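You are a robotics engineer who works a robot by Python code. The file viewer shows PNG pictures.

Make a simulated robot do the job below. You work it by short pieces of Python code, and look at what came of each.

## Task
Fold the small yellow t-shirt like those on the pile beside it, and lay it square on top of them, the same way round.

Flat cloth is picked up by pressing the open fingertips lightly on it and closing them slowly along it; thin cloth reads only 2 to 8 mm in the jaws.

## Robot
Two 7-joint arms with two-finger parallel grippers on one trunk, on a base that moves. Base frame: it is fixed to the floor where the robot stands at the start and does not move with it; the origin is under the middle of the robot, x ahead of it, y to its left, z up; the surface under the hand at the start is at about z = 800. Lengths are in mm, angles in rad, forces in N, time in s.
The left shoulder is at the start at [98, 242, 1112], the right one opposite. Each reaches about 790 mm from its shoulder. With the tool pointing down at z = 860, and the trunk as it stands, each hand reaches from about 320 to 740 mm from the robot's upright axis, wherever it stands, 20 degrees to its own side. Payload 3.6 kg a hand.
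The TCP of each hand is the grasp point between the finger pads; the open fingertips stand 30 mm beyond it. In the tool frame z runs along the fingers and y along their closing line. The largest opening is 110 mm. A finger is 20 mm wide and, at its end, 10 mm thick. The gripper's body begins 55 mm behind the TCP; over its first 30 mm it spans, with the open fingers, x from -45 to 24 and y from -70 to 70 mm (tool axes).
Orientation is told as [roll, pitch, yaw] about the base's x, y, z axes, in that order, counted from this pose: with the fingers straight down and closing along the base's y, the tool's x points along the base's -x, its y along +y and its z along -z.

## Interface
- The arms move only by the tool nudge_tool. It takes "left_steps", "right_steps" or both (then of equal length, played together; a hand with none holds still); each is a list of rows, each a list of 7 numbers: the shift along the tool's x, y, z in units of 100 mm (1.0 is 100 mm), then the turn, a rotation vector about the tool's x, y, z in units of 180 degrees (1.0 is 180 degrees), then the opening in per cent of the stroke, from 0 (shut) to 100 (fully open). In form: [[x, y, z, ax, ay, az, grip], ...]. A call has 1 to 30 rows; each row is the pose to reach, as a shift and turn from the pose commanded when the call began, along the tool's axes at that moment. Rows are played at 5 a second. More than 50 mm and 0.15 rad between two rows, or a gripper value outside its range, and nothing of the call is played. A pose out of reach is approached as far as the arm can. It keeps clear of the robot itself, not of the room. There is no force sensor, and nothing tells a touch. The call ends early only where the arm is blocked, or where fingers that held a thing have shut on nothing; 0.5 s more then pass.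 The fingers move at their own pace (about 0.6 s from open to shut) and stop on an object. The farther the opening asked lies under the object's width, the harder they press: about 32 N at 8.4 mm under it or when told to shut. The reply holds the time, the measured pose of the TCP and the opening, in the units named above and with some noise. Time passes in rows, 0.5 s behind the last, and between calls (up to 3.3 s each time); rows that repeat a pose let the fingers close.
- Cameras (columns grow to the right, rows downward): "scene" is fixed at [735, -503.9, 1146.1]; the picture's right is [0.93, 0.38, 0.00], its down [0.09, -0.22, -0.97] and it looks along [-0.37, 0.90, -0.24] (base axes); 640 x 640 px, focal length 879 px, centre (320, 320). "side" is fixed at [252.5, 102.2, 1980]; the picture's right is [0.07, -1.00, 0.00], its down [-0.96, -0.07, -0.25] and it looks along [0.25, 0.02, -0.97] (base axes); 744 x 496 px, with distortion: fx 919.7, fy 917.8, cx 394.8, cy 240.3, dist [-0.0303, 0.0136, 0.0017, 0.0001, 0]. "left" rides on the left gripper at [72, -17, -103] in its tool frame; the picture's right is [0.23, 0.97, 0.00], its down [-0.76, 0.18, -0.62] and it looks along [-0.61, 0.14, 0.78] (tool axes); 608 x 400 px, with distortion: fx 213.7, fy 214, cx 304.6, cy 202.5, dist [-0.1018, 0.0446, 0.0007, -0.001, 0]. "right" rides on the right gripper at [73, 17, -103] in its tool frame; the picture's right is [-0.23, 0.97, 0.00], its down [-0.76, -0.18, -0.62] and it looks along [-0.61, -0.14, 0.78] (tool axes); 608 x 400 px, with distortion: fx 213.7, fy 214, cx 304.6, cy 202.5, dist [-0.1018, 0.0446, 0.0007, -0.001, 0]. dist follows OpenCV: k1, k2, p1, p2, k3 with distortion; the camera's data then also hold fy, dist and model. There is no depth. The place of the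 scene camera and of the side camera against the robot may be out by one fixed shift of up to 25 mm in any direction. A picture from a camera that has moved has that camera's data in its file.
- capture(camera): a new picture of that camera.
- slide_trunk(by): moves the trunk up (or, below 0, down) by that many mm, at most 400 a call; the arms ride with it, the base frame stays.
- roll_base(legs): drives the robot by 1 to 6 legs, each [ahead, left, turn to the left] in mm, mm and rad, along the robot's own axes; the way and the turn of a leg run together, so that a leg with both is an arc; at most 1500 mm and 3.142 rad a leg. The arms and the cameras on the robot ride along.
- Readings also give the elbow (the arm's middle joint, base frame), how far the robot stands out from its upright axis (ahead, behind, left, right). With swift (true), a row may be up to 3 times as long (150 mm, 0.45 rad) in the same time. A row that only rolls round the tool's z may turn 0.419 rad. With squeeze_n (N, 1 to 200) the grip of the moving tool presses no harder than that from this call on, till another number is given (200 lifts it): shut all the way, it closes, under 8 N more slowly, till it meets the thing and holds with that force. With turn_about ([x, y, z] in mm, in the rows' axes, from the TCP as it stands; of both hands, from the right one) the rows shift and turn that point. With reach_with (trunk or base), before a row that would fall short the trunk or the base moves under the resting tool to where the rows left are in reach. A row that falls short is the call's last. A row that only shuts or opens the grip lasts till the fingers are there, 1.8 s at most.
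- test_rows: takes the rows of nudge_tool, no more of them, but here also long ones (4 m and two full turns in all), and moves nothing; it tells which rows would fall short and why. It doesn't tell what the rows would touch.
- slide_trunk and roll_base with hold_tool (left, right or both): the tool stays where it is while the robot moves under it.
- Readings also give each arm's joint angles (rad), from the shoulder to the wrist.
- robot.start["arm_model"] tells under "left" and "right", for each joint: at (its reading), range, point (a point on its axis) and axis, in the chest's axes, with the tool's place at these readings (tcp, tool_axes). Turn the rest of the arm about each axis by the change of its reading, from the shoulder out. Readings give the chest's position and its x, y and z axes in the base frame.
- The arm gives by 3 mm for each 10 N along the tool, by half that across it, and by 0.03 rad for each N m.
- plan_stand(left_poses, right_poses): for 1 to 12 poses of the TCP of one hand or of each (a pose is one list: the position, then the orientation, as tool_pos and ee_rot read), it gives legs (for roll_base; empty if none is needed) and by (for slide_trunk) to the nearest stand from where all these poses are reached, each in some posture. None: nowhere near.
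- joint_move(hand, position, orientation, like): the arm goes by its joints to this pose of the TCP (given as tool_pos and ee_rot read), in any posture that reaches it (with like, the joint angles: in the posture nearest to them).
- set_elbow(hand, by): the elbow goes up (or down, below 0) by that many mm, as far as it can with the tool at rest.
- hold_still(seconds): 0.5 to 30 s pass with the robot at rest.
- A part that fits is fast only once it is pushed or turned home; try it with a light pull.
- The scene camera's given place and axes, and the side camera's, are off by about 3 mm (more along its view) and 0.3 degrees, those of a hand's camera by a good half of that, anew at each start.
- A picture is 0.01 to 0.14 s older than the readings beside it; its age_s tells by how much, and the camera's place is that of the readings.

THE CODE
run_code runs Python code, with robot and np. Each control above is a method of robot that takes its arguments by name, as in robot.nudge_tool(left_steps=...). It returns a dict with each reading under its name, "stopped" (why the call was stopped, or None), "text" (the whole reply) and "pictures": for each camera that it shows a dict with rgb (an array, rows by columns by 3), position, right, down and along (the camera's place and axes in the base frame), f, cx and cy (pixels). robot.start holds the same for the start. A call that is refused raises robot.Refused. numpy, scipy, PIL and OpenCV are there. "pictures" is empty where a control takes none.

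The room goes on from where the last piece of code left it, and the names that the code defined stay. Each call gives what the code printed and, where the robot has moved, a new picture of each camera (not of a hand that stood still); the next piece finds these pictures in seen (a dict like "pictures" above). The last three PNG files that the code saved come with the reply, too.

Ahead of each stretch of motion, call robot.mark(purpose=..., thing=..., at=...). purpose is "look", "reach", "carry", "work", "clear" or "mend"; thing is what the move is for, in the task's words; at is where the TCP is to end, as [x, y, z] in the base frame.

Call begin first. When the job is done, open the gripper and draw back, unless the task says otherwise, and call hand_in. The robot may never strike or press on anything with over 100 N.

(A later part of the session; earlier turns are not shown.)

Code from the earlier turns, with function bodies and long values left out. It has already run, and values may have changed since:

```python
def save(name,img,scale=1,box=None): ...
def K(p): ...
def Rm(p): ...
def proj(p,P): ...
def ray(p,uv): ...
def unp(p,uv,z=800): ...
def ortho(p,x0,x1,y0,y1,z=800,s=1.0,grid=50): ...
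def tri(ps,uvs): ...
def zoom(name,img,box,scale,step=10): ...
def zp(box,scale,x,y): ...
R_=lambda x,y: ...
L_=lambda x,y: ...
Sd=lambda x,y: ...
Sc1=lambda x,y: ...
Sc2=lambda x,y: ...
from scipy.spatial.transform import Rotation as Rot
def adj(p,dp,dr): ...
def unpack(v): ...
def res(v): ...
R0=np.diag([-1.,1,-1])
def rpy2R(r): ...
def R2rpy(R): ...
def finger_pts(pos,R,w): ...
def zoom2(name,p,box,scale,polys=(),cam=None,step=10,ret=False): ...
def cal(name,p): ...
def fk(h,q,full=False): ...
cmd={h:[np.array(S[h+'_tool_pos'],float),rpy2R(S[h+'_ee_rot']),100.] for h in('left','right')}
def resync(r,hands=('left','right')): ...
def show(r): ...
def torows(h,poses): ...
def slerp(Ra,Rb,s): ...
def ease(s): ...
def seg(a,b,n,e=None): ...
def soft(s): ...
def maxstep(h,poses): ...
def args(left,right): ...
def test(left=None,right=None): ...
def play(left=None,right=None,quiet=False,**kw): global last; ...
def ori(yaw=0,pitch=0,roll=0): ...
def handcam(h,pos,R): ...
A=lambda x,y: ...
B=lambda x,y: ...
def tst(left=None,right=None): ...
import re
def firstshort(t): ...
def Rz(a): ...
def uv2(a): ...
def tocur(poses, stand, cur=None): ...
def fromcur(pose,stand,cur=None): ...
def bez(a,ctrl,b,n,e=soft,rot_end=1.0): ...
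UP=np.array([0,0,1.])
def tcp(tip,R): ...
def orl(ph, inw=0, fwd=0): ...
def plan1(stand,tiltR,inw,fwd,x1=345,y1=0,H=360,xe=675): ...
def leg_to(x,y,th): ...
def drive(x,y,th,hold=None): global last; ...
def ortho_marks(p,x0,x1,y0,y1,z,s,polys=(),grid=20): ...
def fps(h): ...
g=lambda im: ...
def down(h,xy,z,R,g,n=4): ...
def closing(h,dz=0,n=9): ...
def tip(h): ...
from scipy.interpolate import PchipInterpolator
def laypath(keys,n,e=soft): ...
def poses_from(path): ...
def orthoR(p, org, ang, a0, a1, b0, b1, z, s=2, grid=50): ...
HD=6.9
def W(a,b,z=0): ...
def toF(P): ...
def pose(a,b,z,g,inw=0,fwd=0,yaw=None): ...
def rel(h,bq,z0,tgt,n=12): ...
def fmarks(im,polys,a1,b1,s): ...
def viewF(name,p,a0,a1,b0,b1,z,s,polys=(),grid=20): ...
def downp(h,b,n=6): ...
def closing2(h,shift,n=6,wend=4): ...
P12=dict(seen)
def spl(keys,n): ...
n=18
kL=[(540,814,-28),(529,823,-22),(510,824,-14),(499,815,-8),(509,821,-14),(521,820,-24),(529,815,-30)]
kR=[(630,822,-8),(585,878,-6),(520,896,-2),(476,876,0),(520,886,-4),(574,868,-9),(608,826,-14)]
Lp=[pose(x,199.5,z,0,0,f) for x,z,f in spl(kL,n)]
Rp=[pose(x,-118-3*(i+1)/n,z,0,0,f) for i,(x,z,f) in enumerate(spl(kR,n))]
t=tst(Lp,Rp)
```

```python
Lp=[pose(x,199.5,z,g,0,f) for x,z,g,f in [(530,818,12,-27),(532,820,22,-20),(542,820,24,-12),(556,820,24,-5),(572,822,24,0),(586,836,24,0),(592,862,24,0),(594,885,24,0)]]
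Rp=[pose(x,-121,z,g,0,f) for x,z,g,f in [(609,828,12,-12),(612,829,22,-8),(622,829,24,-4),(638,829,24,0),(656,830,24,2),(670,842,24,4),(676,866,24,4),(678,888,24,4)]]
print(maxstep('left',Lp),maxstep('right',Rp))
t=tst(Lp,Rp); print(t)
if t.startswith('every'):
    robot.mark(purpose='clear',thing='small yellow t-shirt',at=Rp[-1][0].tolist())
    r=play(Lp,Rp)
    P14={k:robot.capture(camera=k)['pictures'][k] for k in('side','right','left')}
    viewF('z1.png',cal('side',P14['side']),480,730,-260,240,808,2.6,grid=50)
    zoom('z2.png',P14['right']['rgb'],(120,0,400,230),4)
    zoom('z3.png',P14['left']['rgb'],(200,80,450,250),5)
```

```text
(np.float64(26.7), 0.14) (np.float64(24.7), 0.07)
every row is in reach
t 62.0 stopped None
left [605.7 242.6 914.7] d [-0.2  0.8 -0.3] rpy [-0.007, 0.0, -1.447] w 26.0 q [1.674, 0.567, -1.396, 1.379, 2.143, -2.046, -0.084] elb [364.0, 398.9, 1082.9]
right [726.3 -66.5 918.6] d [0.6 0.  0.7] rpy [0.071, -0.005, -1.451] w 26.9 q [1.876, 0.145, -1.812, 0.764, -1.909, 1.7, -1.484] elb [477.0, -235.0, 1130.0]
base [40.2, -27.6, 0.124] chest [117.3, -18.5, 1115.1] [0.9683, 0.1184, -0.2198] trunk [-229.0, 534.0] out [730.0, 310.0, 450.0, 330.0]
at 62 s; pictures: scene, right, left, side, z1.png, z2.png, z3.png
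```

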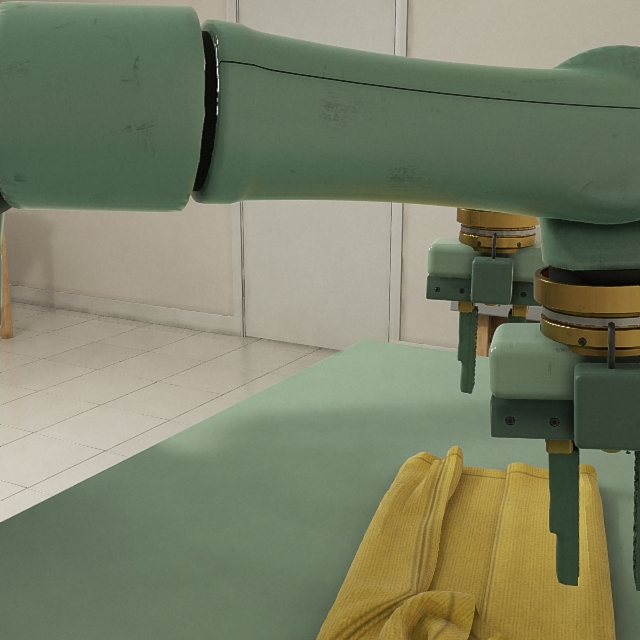

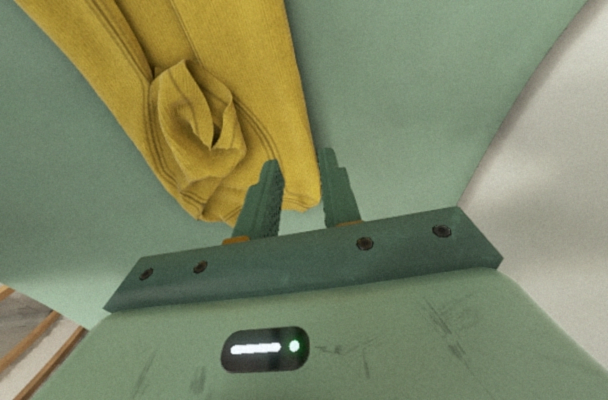

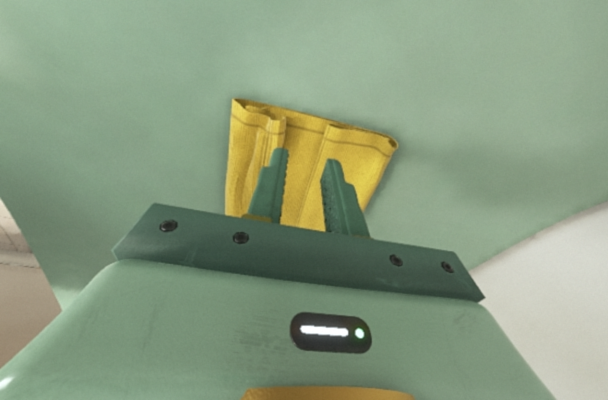

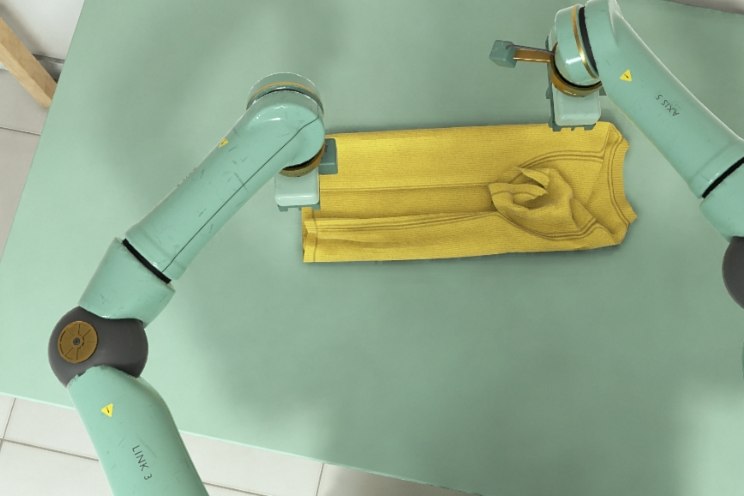

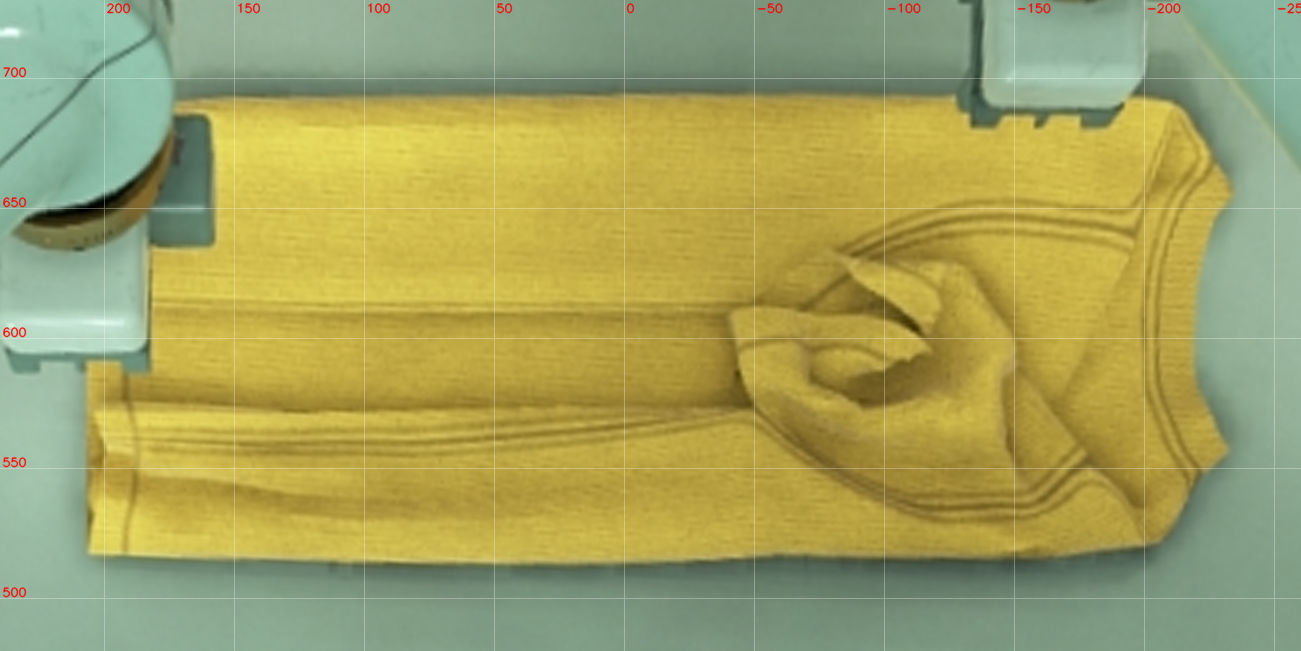

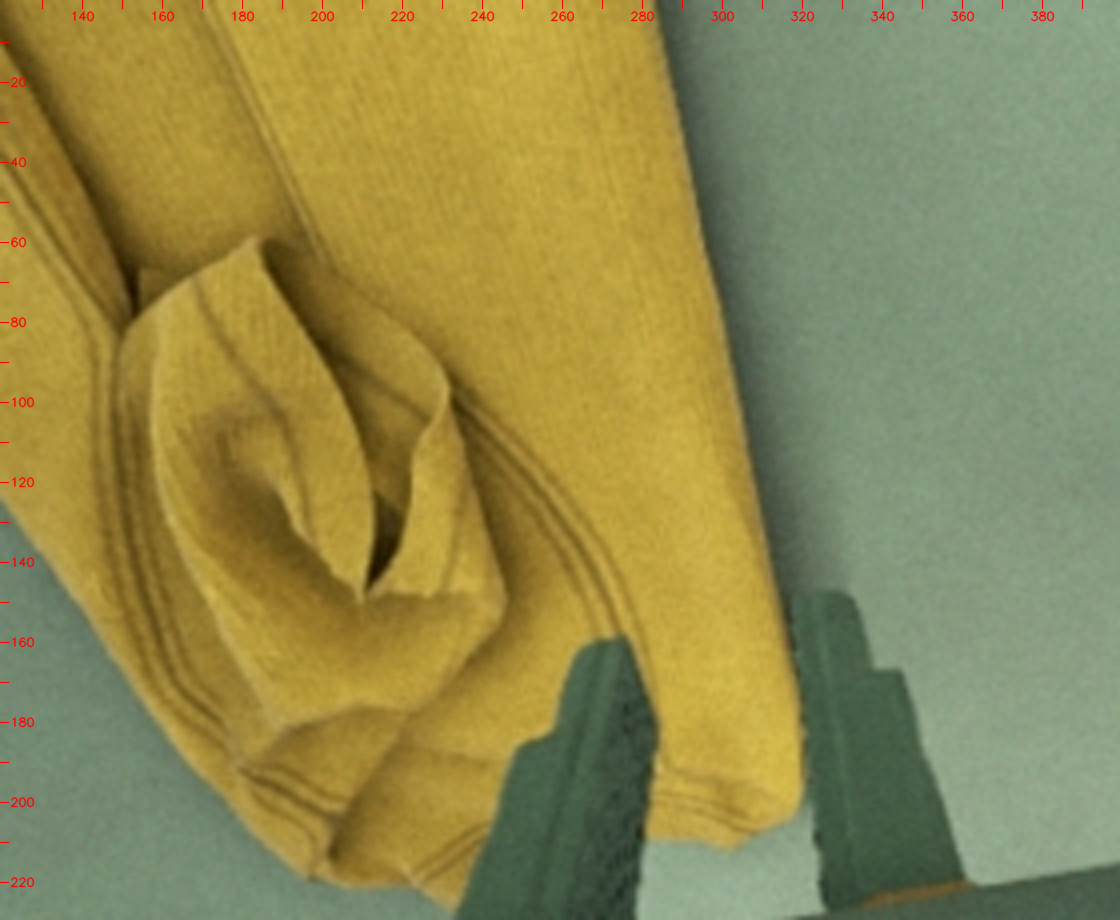

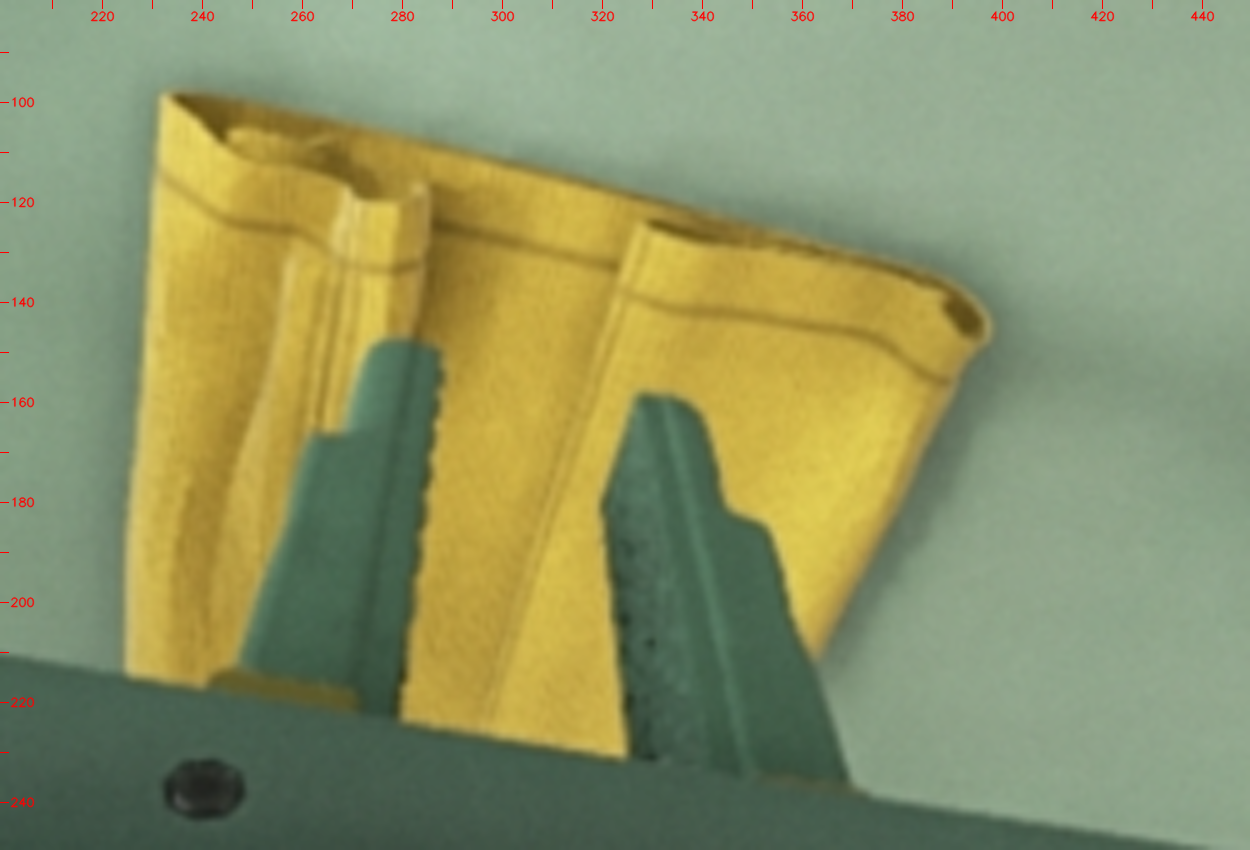

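```python
P14=dict(seen)
zoom('z1.png',P14['side']['rgb'],(475,140,645,265),7)
zoom('z2.png',P14['scene']['rgb'],(330,560,520,640),6)
zoom('z3.png',P14['right']['rgb'],(140,50,270,200),7)
```

```text
at 62 s; pictures: z1.png, z2.png, z3.png
```

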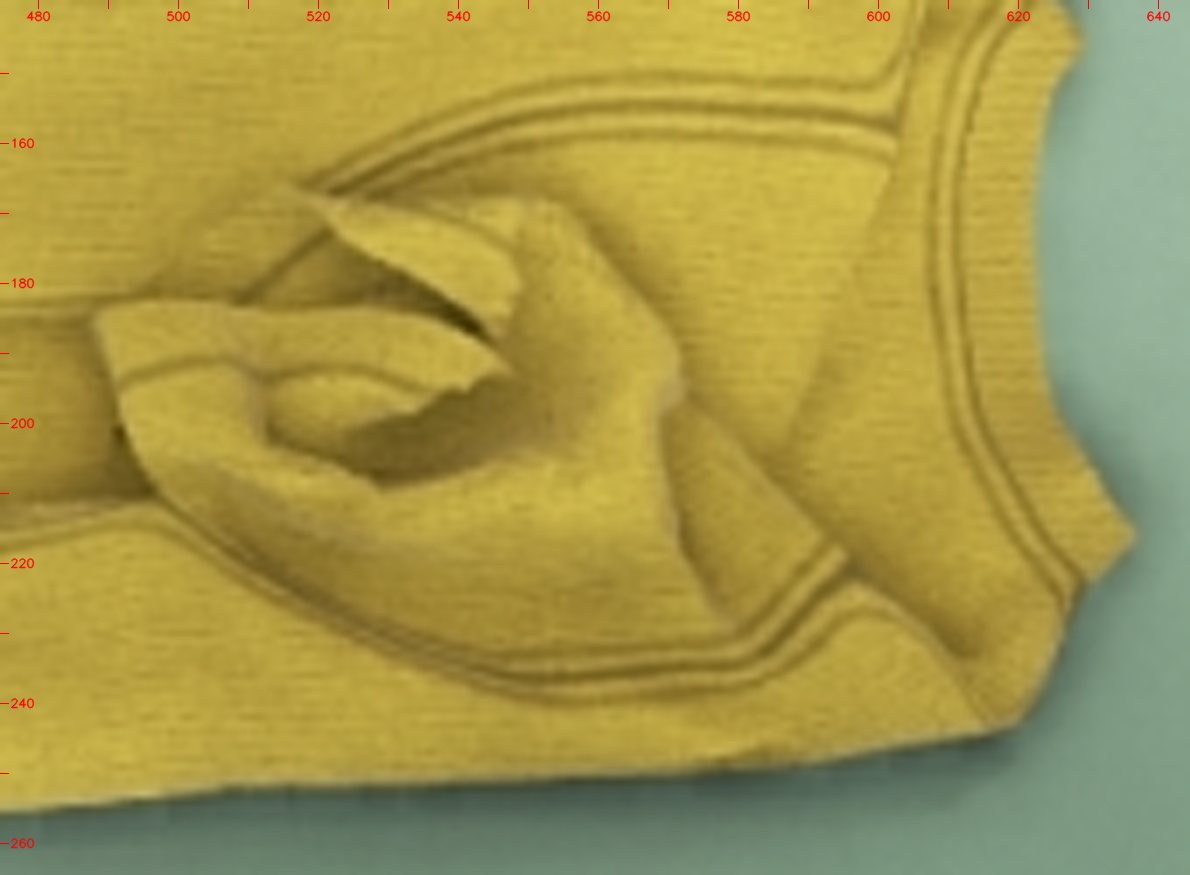

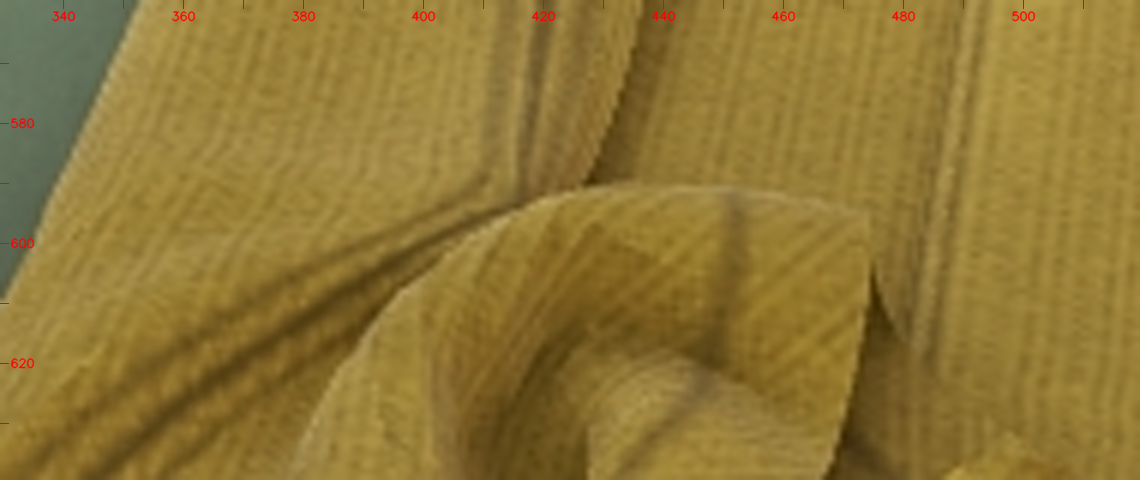

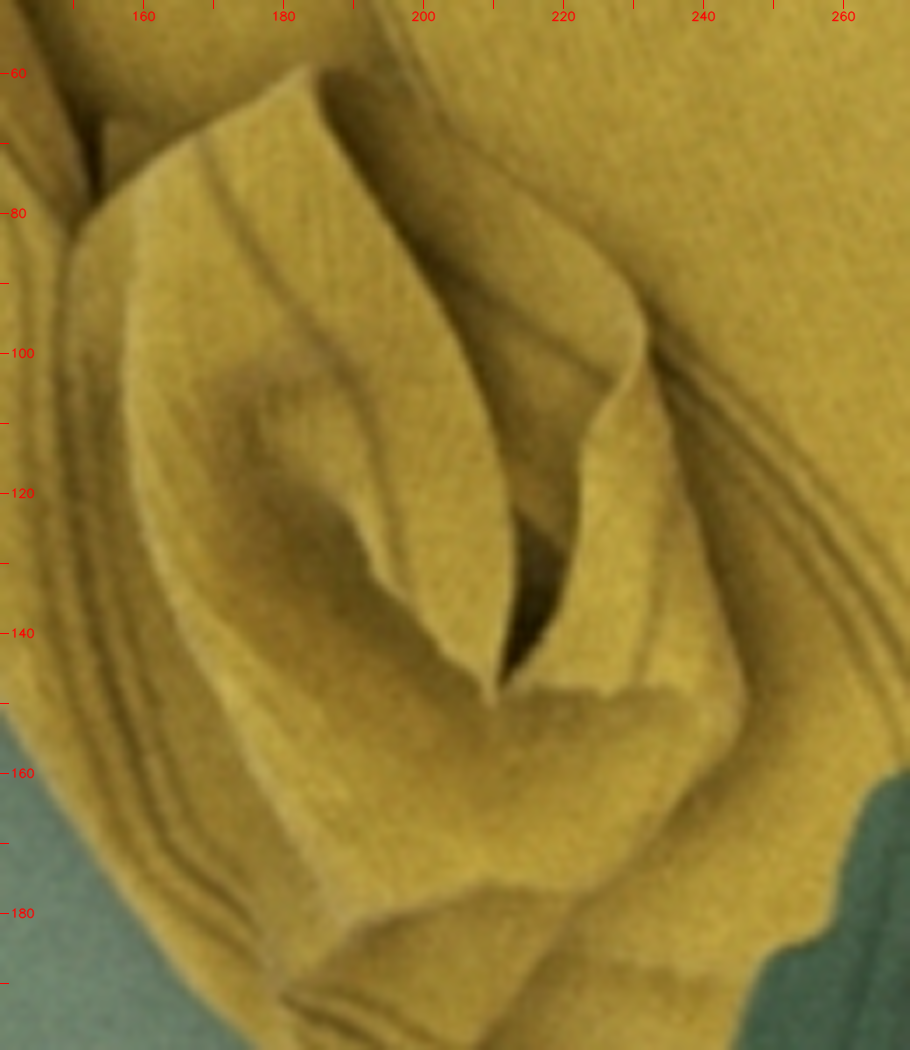

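```python
sd=cal('side',P14['side']); scn=cal('scene',P14['scene'])
off=uv2(HD)*2+uv2(HD+90)*(-5)
rc=adj(P14['right'],off,np.zeros(3))
for n,a,b in [('tip',(547,192),(210,149)),('cuff low',(488.5,184),(183.5,59)),('fold',(553,169),(246,152)),('back cuff kink',(515,166),(232,96)),('shoulder seam',(594,221),(203,208)),('kink',(579,230),(181,192)),('top kink',(571,194),(222,178)),('pit',(497,211),(150,80)),('sleeve1 cuff',(490.5,201),(154,67))]:
    X,e=tri([sd,rc],[a,b]); print(n,toF(X).round(1),e)
X,e=tri([sd,scn],[(488.5,184),(474,595)]); print('cuff low fixed',toF(X).round(1),e)
```

```text
tip [ 592.1 -116.6  820.6] [array([ 1. , -0.3]), array([-0.7, -1.2])]
cuff low [607.  -41.6 817.9] [array([1.1, 0.2]), array([-0.6, -2.3])]
fold [ 624.3 -128.7  819.5] [array([ 1.7, -0.7]), array([-1.3, -2.1])]
back cuff kink [631.6 -78.3 814.9] [array([ 0.6, -0. ]), array([-0.3, -1. ])]
shoulder seam [ 550.5 -175.8  824.6] [array([ 3.2, -1.7]), array([-2.7, -3. ])]
kink [ 538.2 -152.6  823.3] [array([ 1.1, -0.4]), array([-0.8, -1.1])]
top kink [ 588.5 -148.8  820.9] [array([ 1.9, -0.9]), array([-1.5, -2. ])]
pit [570.7 -49.  815.2] [array([0.3, 0. ]), array([-0.2, -0.5])]
sleeve1 cuff [582.9 -41.5 820.9] [array([0.7, 0.1]), array([-0.5, -1.4])]
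cuff low fixed [606.5 -40.  819.4] [array([0.1, 0.3]), array([ 0.6, -0.1])]
at 62 s; pictures: none, as the robot has not moved
```

```python
def wp(xe,y,ze,w=40,f=15):
    return pose(xe+w/2*np.cos(np.radians(f))-2,y+5,ze+w/2*np.sin(np.radians(f)),w/1.1,0,f)
st=wp(579,-113,826)
Rp=bez(tuple(cmd['right']),[st[0]+UP*60],st,7,rot_end=0.8)
Rp2=[wp(579,-113,818),wp(582,-113,815.5),wp(592,-113,815.5),wp(604,-113,815.5),wp(618,-113,816),wp(632,-114,816),wp(646,-115,816),wp(660,-116,816),wp(672,-117,818),wp(682,-117,832),wp(686,-117,860)]
print(maxstep('right',Rp+Rp2)); t=tst(None,Rp+Rp2); print(t)
if t.startswith('every'):
    robot.mark(purpose='mend',thing='sleeve of the small yellow t-shirt',at=Rp2[-3][0].tolist())
    r=play(None,Rp+Rp2)
    P15={k:robot.capture(camera=k)['pictures'][k] for k in('side','right')}
    viewF('z1.png',cal('side',P15['side']),480,730,-260,240,810,2.6,grid=50)
    zoom('z2.png',P15['right']['rgb'],(90,0,370,230),4)
```

```text
(np.float64(28.3), 0.043)
every row is in reach
t 66.1 stopped None
left [605.6 242.4 914.8] d [-0.3  0.6 -0.2] rpy [-0.007, 0.0, -1.447] w 26.0 q [1.67, 0.565, -1.396, 1.375, 2.14, -2.044, -0.087] elb [364.1, 398.9, 1084.0]
right [744.1 -55.7 894.3] d [-0.1 -0.5  0.1] rpy [0.262, -0.002, -1.447] w 39.2 q [1.81, 0.194, -1.763, 0.901, -2.04, 1.47, -1.26] elb [478.1, -250.1, 1113.0]
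base [40.2, -27.6, 0.124] chest [116.8, -19.1, 1116.5] [0.9686, 0.1185, -0.2184] trunk [-229.0, 534.0] out [740.0, 310.0, 450.0, 350.0]
at 66 s; pictures: scene, right, side, z1.png, z2.png
```

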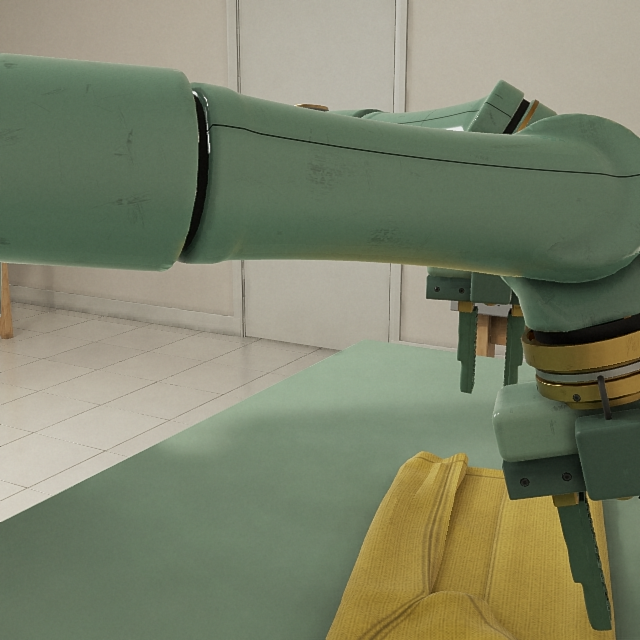

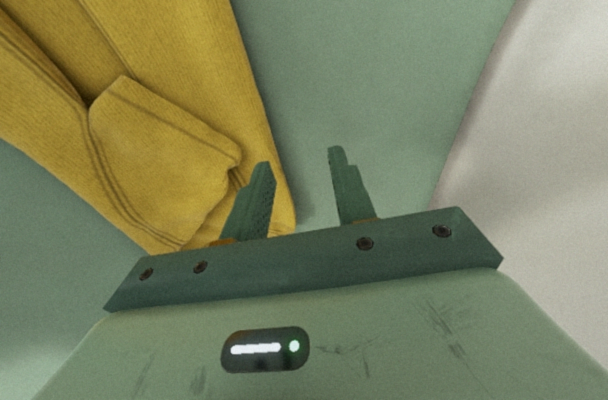

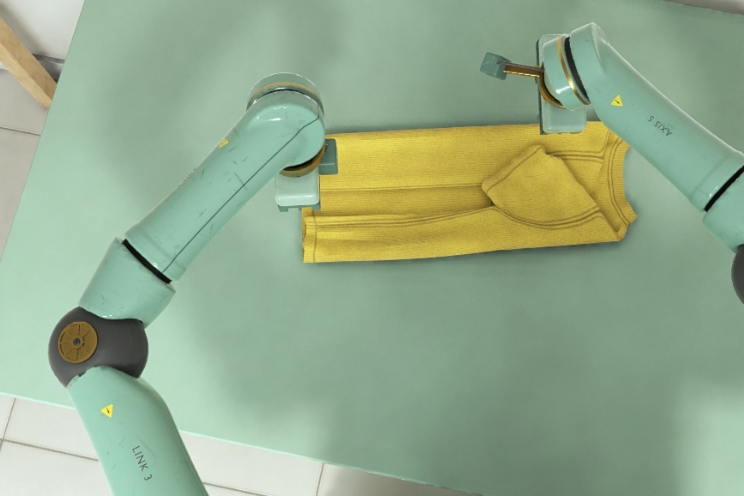

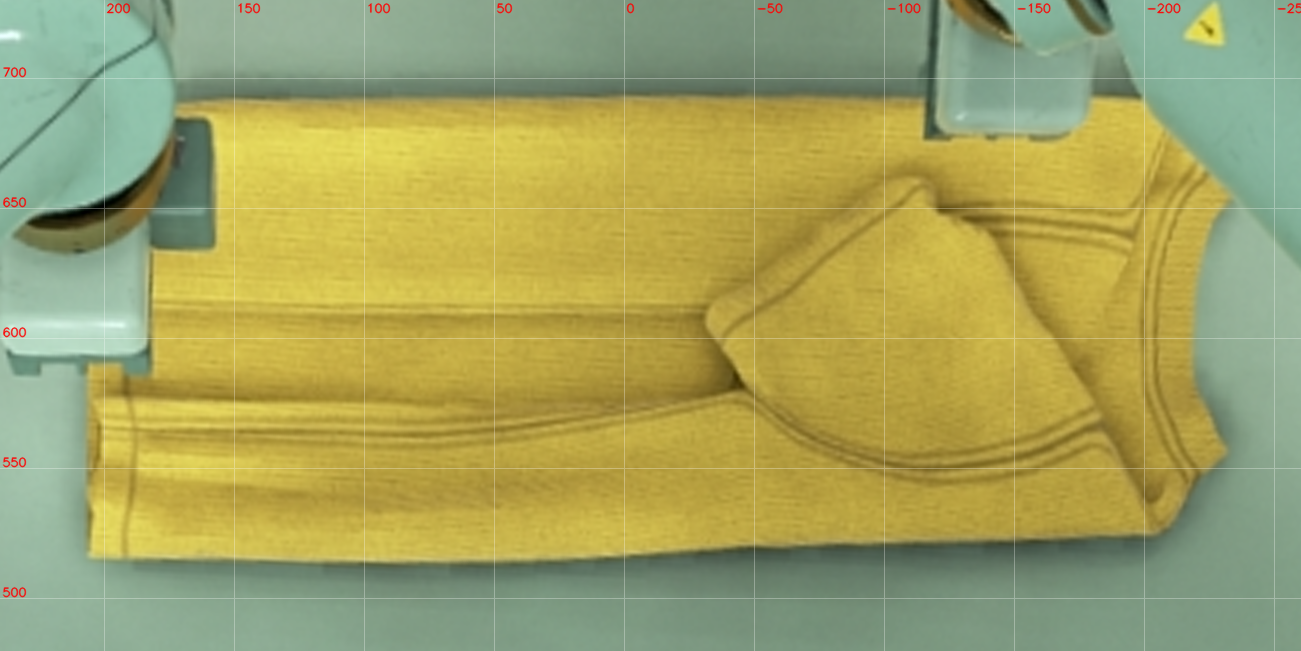

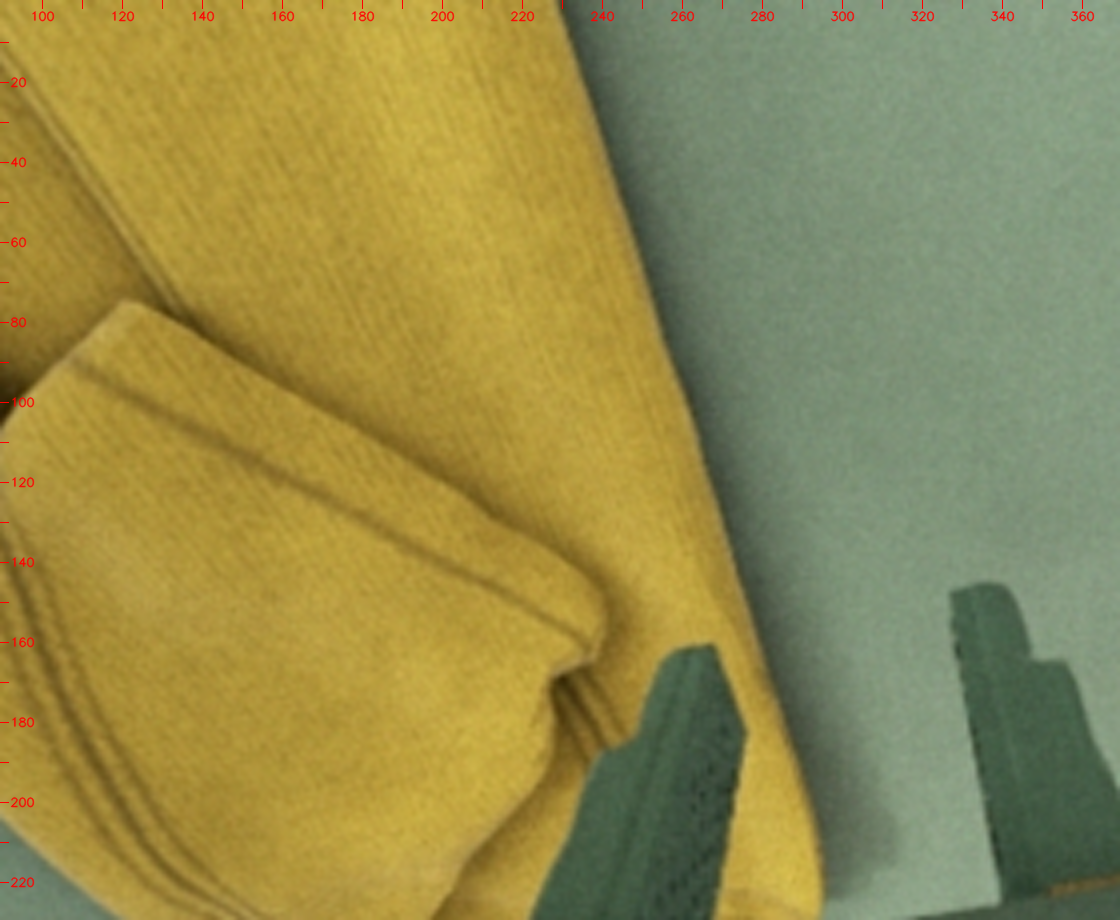

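```python
def o3(spin,f=0,t=0):
    return Rz(np.radians(HD))@Rot.from_euler('x',t,degrees=True).as_matrix()@Rot.from_euler('y',-f,degrees=True).as_matrix()@Rz(np.radians(spin))@R0
def p3(h,a,b,z,g,f=0,t=0):
    R=o3(-179.9 if h=='left' else 0,f,t); return (tcp(W(a,b,z),R),R,g)
for fR in (0,6,10):
    Ls=[p3('left',674,190,860,42),p3('left',674,190,802,42),p3('left',674,172,802,0),p3('left',674,150,880,0,6),p3('left',674,90,935,0,12),p3('left',674,0,955,0,18)]
    Rs=[p3('right',535,187,860,42,fR),p3('right',535,187,800,42,fR),p3('right',535,169,800,0,fR),p3('right',535,147,880,0,12),p3('right',535,87,935,0,16),p3('right',535,-3,955,0,20)]
    t1=tst(Ls,Rs); print(fR,t1[:400])
def Fstand(a,b,deg): w=W(a,b); return (w[0],w[1],np.radians(deg))
for st in [Fstand(-15,-60,-10),Fstand(-20,-90,-8),Fstand(-25,-110,-10)]:
    print(np.round(st,2),'edge dist',round((253+0.139*st[1]-st[0])*0.99))
    for fL,fR,tt in [(18,20,25),(12,20,25),(12,20,15)]:
        Ls=[p3('left',674,0,955,0,18),p3('left',674,-90,925,0,fL,tt/2),p3('left',674,-158,830,0,fL,tt),p3('left',674,-215,826,20,fL,0)]
        Rs=[p3('right',535,-3,955,0,20),p3('right',535,-93,925,0,fR,tt/2),p3('right',535,-161,830,0,fR,tt),p3('right',535,-218,826,20,fR,0)]
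        print('  ',fL,fR,tt,tst(tocur(Ls,st),tocur(Rs,st))[:260])
```

```text
0 left hand would fall short: row 3, 4 (row 3: the arm would meet the other arm; short by 7.0 mm and 0.0 rad; another posture of the arm reaches the last pose; with reach_with the robot looks for a place from which the rows are in reach)
right hand would fall short: row 1, 2, 3, 4 (row 1: joint 2 at its end (1 is at the shoulder); short by 52.0 mm and 0.244 rad; another posture of the arm reaches th
6 right hand would fall short: row 1, 2, 3 (row 1: joint 2 at its end (1 is at the shoulder); short by 38.0 mm and 0.175 rad; another posture of the arm reaches the last pose; with reach_with the robot looks for a place from which the rows are in reach)
10 left hand would fall short: row 3, 4 (row 3: the arm would meet the other arm; short by 8.0 mm and 0.0 rad; another posture of the arm reaches the last pose; with reach_with the robot looks for a place from which the rows are in reach)
right hand would fall short: row 1, 2, 3 (row 1: joint 2 at its end (1 is at the shoulder); short by 27.0 mm and 0.122 rad; another posture of the arm reaches the l
[ 32.52 -88.97  -0.17] edge dist 206
   18 20 25 left hand would fall short: row 3 (row 3: the arm is stretched; short by 7.0 mm and 0.017 rad; another posture of the arm reaches the last pose; with reach_with the robot looks for a place from which the rows are in reach)
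right hand would fall short: row 1 (r
   12 20 25 left hand would fall short: row 3, 4 (row 3: the arm is stretched; short by 34.0 mm and 0.052 rad; another posture of the arm reaches the last pose; with reach_with the robot looks for a place from which the rows are in reach)
right hand would fall short: row 
   12 20 15 right hand would fall short: row 1 (row 1: joint 2 at its end (1 is at the shoulder); short by 7.0 mm and 0.035 rad; another posture of the arm reaches the last pose; with reach_with the robot looks for a place from which the rows are in reach)
[  31.16 -119.35   -0.14] edge dist 203
   18 20 25 right hand would fall short: row 1 (row 1: joint 2 at its end (1 is at the shoulder); short by 29.0 mm and 0.14 rad; another posture of the arm reaches the last pose; with reach_with the robot looks for a place from which the rows are in reach)
   12 20 25 left hand would fall short: row 3, 4 (row 3: the arm is stretched; short by 27.0 mm and 0.052 rad; another posture of the arm reaches the last pose; with reach_with the robot looks for a place from which the rows are in reach)
right hand would fall short: row 
   12 20 15 right hand would fall short: row 1 (row 1: joint 2 at its end (1 is at the shoulder); short by 29.0 mm and 0.14 rad; another posture of the arm reaches the last pose; with reach_with the robot looks for a place from which the rows are in reach)
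[  28.6  -139.81   -0.17] edge dist 203
   18 20 25 right hand would fall short: row 1, 2 (row 1: joint 2 at its end (1 is at the shoulder); short by 79.0 mm and 0.332 rad; another posture of the arm reaches the last pose; with reach_with the robot looks for a place from which the rows are in reach)
   12 20 25 right hand would fall short: row 1, 2 (row 1: joint 2 at its end (1 is at the shoulder); short by 79.0 mm and 0.332 rad; another posture of the arm reaches the last pose; with reach_with the robot looks for a place from which the rows are in reach)
   12 20 15 right hand would fall short: row 1 (row 1: joint 2 at its end (1 is at the shoulder); short by 79.0 mm and 0.332 rad; another posture of the arm reaches the last pose; with reach_with the robot looks for a place from which the rows are in reach)
at 66 s; pictures: scene, side
```

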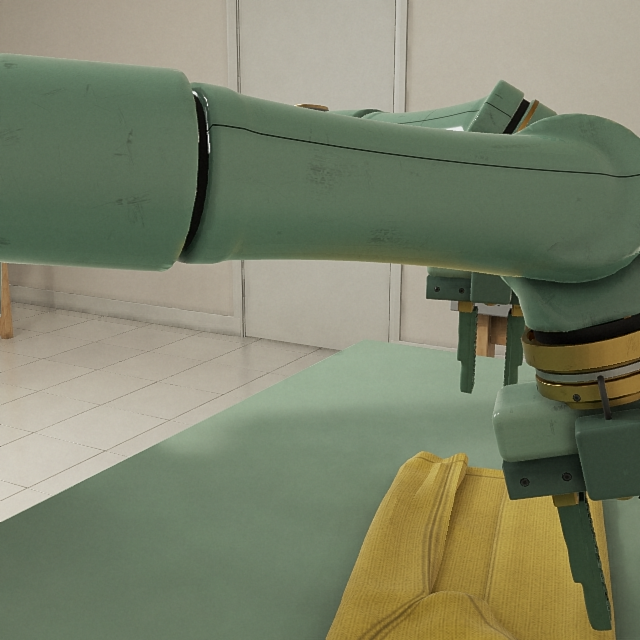

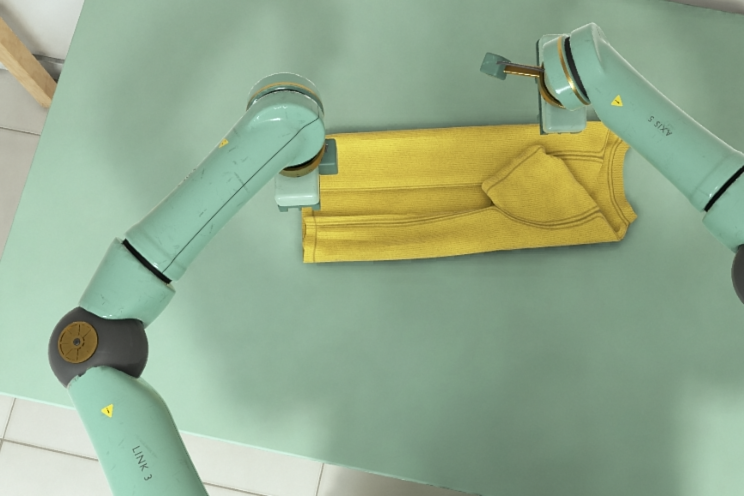

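```python
def edged(st): return round((253+0.139*st[1]-st[0])*0.99)
def short(t): return re.sub(r'; (another|no clear|the last pose|with reach_with)[^)]*','',t).replace('\n',' | ')
for st in [Fstand(62,250,-10),Fstand(70,280,-15),Fstand(75,300,-20),Fstand(55,220,-5)]:
    l0=fromcur(tuple(cmd['left']),st); r0=fromcur(tuple(cmd['right']),st)
    Ls=[p3('left',674,190,870,42),p3('left',674,190,802,42),p3('left',674,172,802,0),p3('left',674,150,880,0,4),p3('left',674,90,935,0,9),p3('left',674,20,955,0,14),p3('left',674,-30,950,0,18)]
    Rs=[p3('right',535,187,870,42),p3('right',535,187,800,42),p3('right',535,169,800,0),p3('right',535,147,880,0,6),p3('right',535,87,935,0,12),p3('right',535,17,955,0,17),p3('right',535,-33,950,0,21)]
    print(np.round(st,2),edged(st),short(tst(tocur(Ls,st),tocur(Rs,st))))
```

```text
[ 7.1720e+01  2.2804e+02 -1.7000e-01] 211 left hand would fall short: row 7 (row 7: joint 2 at its end (1 is at the shoulder); short by 25.0 mm and 0.035 rad)
[ 76.05 258.78  -0.26] 211 left hand would fall short: row 7 (row 7: joint 2 at its end (1 is at the shoulder); short by 18.0 mm and 0.017 rad)
[ 78.62 279.24  -0.35] 211 every row is in reach
[ 6.8370e+01  1.9741e+02 -9.0000e-02] 210 left hand would fall short: row 7 (row 7: joint 2 at its end (1 is at the shoulder); short by 35.0 mm and 0.052 rad)
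at 66 s; pictures: scene, side
```

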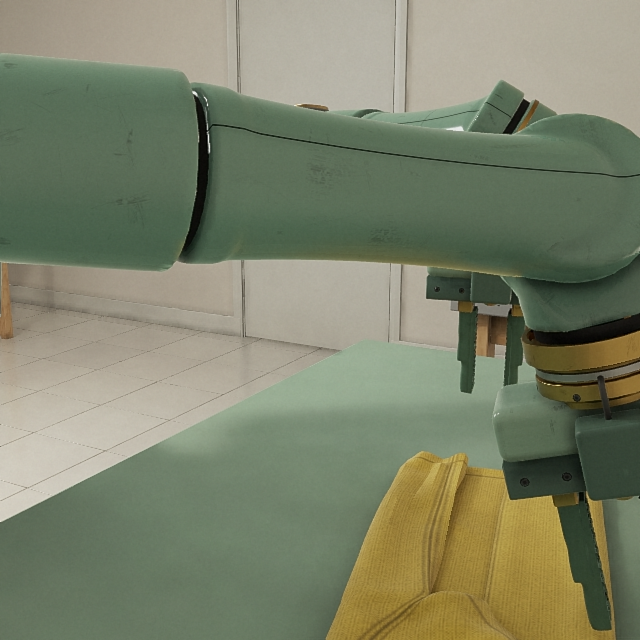

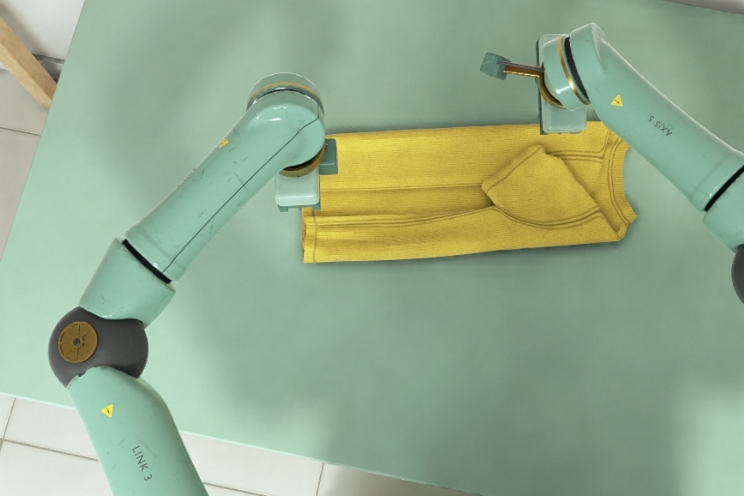

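```python
def stand_y(y,deg,d=208): return (253+0.139*y-d/0.99,y,np.radians(deg))
def arc1():
    Ls=[p3('left',674,190,870,42),p3('left',674,190,802,42),p3('left',674,172,802,0),p3('left',674,150,880,0,4),p3('left',674,90,935,0,9),p3('left',674,20,955,0,14),p3('left',674,-30,950,0,17)]
    Rs=[p3('right',535,187,870,42),p3('right',535,187,800,42),p3('right',535,169,800,0),p3('right',535,147,880,0,6),p3('right',535,87,935,0,12),p3('right',535,17,955,0,17),p3('right',535,-33,950,0,20)]
    return Ls,Rs
for y in (130,170,210):
  for dg in (-3,-10,-17):
    st=stand_y(y,dg); Ls,Rs=arc1()
    print('S1',y,dg,short(tst(tocur(Ls,st),tocur(Rs,st)))[:300])
for y in (-40,-70):
  for dg in (-5,-12):
    st=stand_y(y,dg)
    Ls=[p3('left',674,-30,950,0,17),p3('left',674,-100,915,0,17,8),p3('left',674,-158,830,0,17,15),p3('left',674,-225,826,30,12,-12)]
    Rs=[p3('right',535,-33,950,0,20),p3('right',535,-103,915,0,20,8),p3('right',535,-161,830,0,18,15),p3('right',535,-228,826,30,12,-12)]
    print('S2',y,dg,short(tst(tocur(Ls,st),tocur(Rs,st)))[:300])
```

```text
S1 130 -3 every row is in reach
S1 130 -10 every row is in reach
S1 130 -17 right hand would fall short: row 1, 2, 3, 4 (row 1: joint 2 at its end (1 is at the shoulder); short by 57.0 mm and 0.262 rad)
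S1 170 -3 left hand would fall short: row 7 (row 7: joint 2 at its end (1 is at the shoulder); short by 26.0 mm and 0.017 rad)
S1 170 -10 every row is in reach
S1 170 -17 right hand would fall short: row 1, 2 (row 1: joint 2 at its end (1 is at the shoulder); short by 6.0 mm and 0.035 rad)
S1 210 -3 left hand would fall short: row 6, 7 (row 6: joint 2 at its end (1 is at the shoulder); short by 14.0 mm and 0.017 rad)
S1 210 -10 left hand would fall short: row 7 (row 7: joint 2 at its end (1 is at the shoulder); short by 7.0 mm and 0.0 rad)
S1 210 -17 every row is in reach
S2 -40 -5 left hand would fall short: row 3, 4 (row 3: joint 2 at its end (1 is at the shoulder); short by 49.0 mm and 0.07 rad)
S2 -40 -12 every row is in reach
S2 -70 -5 left hand would fall short: row 3, 4 (row 3: the arm is stretched; short by 28.0 mm and 0.035 rad) | right hand would fall short: row 4 (row 4: the arm would meet the other arm; short by 3.0 mm and 0.035 rad)
S2 -70 -12 every row is in reach
at 66 s; pictures: scene, side
```

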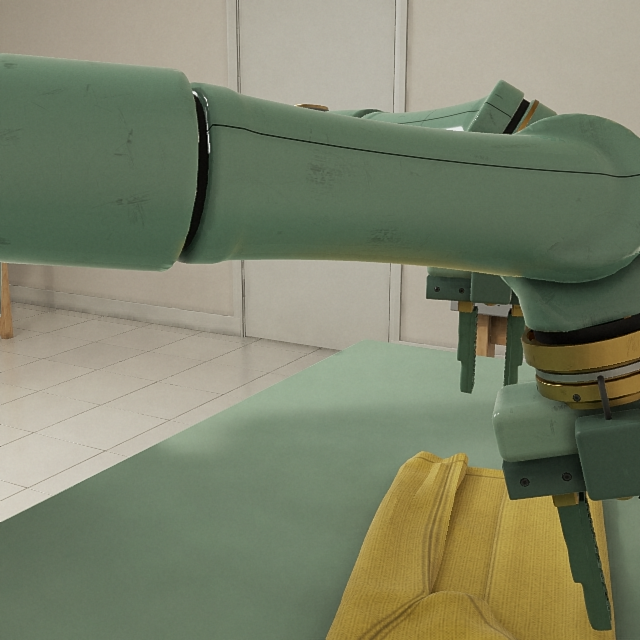

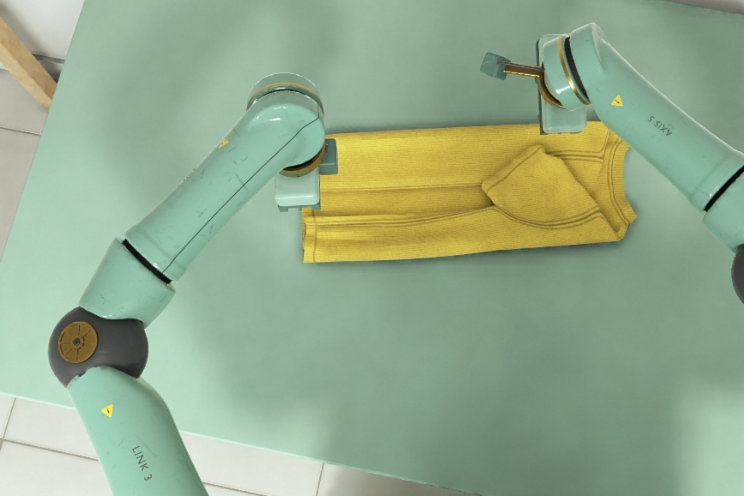

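```python
S1=stand_y(150,-10)
robot.mark(purpose='reach',thing='hem of the small yellow t-shirt',at=p3('left',674,190,802,42)[0].tolist())
r=drive(*S1); resync(r)
hl=p3('left',673,190,840,42); hr=p3('right',535,187,840,42)
n=15
Lp=bez(tuple(cmd['left']),[hl[0]+UP*70+uv2(HD+90)*15],hl,n,rot_end=0.95); Rp=bez(tuple(cmd['right']),[hr[0]+UP*80-uv2(HD)*10-uv2(HD+90)*50],hr,n,rot_end=0.95)
print(maxstep('left',Lp),maxstep('right',Rp),toF(tip('left')),toF(tip('right')))
t=tst(Lp+[p3('left',673,190,802,42)],Rp+[p3('right',535,187,800,42)]); print(t)
if t.startswith('every') and maxstep('left',Lp)[1]<0.15 and maxstep('right',Rp)[1]<0.15: r=play(Lp,Rp)
```

```text
leg [ 19.126 178.801  -0.299]
t 67.9 stopped None
left [685.  242.  914.7] d [ 2.2  0.3 -0.3] rpy [-0.007, 0.0, -1.745] w 26.0 q [1.67, 0.565, -1.396, 1.375, 2.14, -2.044, -0.087] elb [500.0, 463.2, 1084.1]
right [729.6 -83.3 894.7] d [ 1.2 -0.5  0.5] rpy [0.262, -0.002, -1.747] w 39.2 q [1.812, 0.192, -1.763, 0.899, -2.04, 1.471, -1.26] elb [417.1, -191.1, 1112.8]
base [63.1, 149.0, -0.172] chest [140.7, 136.6, 1116.5] [0.9605, -0.1722, -0.2185] trunk [-230.0, 533.0] out [740.0, 310.0, 450.0, 350.0]
(np.float64(5.1), 0.112) (np.float64(31.0), 0.165) [672.31787653 190.24412651 884.700735  ] [ 685.12937516 -140.4456284   865.72384141]
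every row is in reach
at 68 s; pictures: scene, right, left, side
```

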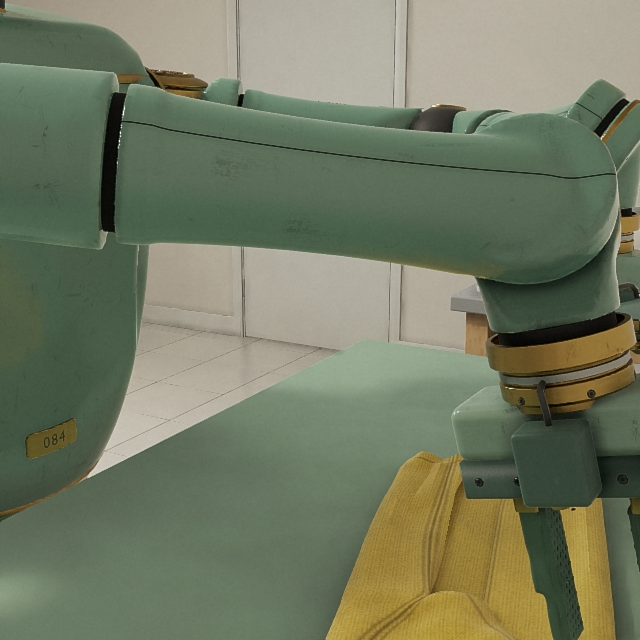

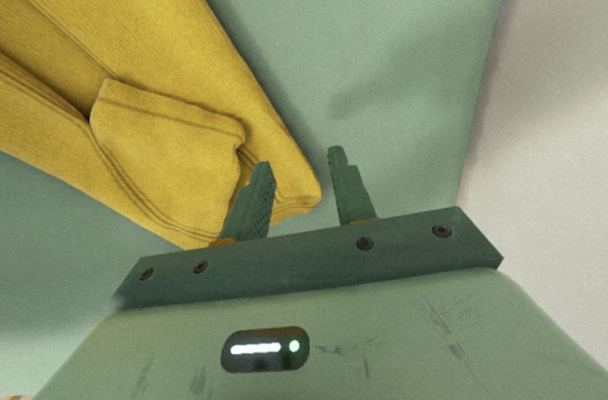

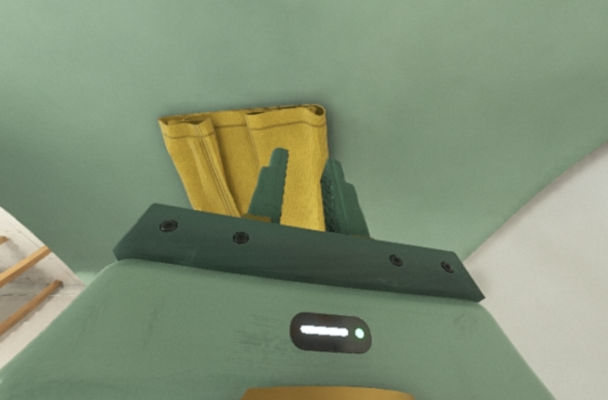

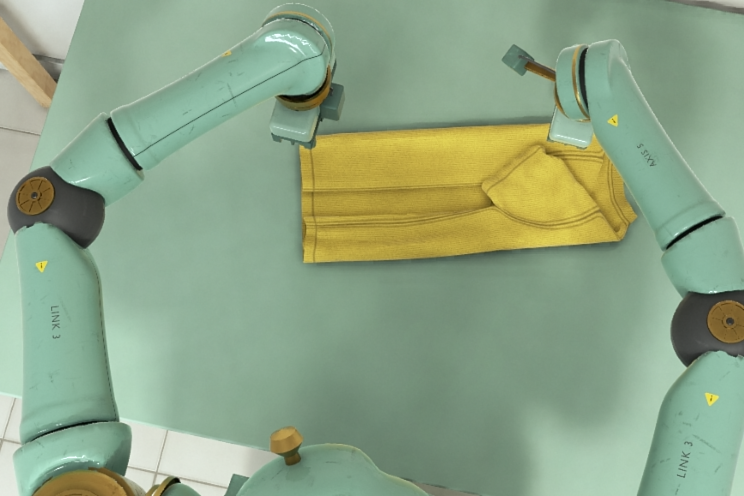

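```python
n=18
Lp=bez(tuple(cmd['left']),[hl[0]+UP*50],hl,n,rot_end=0.9); Rp=bez(tuple(cmd['right']),[hr[0]+UP*80-uv2(HD)*10-uv2(HD+90)*50],hr,n,rot_end=0.95)
print(maxstep('left',Lp),maxstep('right',Rp))
t=tst(Lp+[p3('left',673,190,802,42)],Rp+[p3('right',535,187,800,42)]); print(t)
if t.startswith('every'):
    r=play(Lp,Rp)
    P16={k:robot.capture(camera=k)['pictures'][k] for k in('left','right')}
    viewF('z1.png',P16['left'],500,720,120,240,808,5,fps('left'))
    viewF('z2.png',P16['right'],490,710,120,240,808,5,fps('right'))
```

```text
(np.float64(3.2), 0.098) (np.float64(25.8), 0.137)
every row is in reach
t 71.9 stopped None
left [685.4 241.6 870.1] d [-0.1 -0.3  0.1] rpy [-0.004, -0.002, -3.021] w 46.0 q [1.456, 0.527, -1.183, 1.361, 1.97, -2.122, -1.358] elb [492.0, 454.9, 1029.9]
right [548.4 222.8 869.9] d [-0.5  0.5 -0.1] rpy [-0.001, 0.002, 0.119] w 45.2 q [1.866, -0.335, -1.871, 1.082, -1.817, 1.578, -2.525] elb [420.0, -28.2, 1126.1]
base [63.1, 149.1, -0.172] chest [140.4, 136.6, 1116.5] [0.9605, -0.1724, -0.2183] trunk [-230.0, 533.0] out [690.0, 310.0, 450.0, 310.0]
at 72 s; pictures: scene, right, left, side, z1.png, z2.png
```

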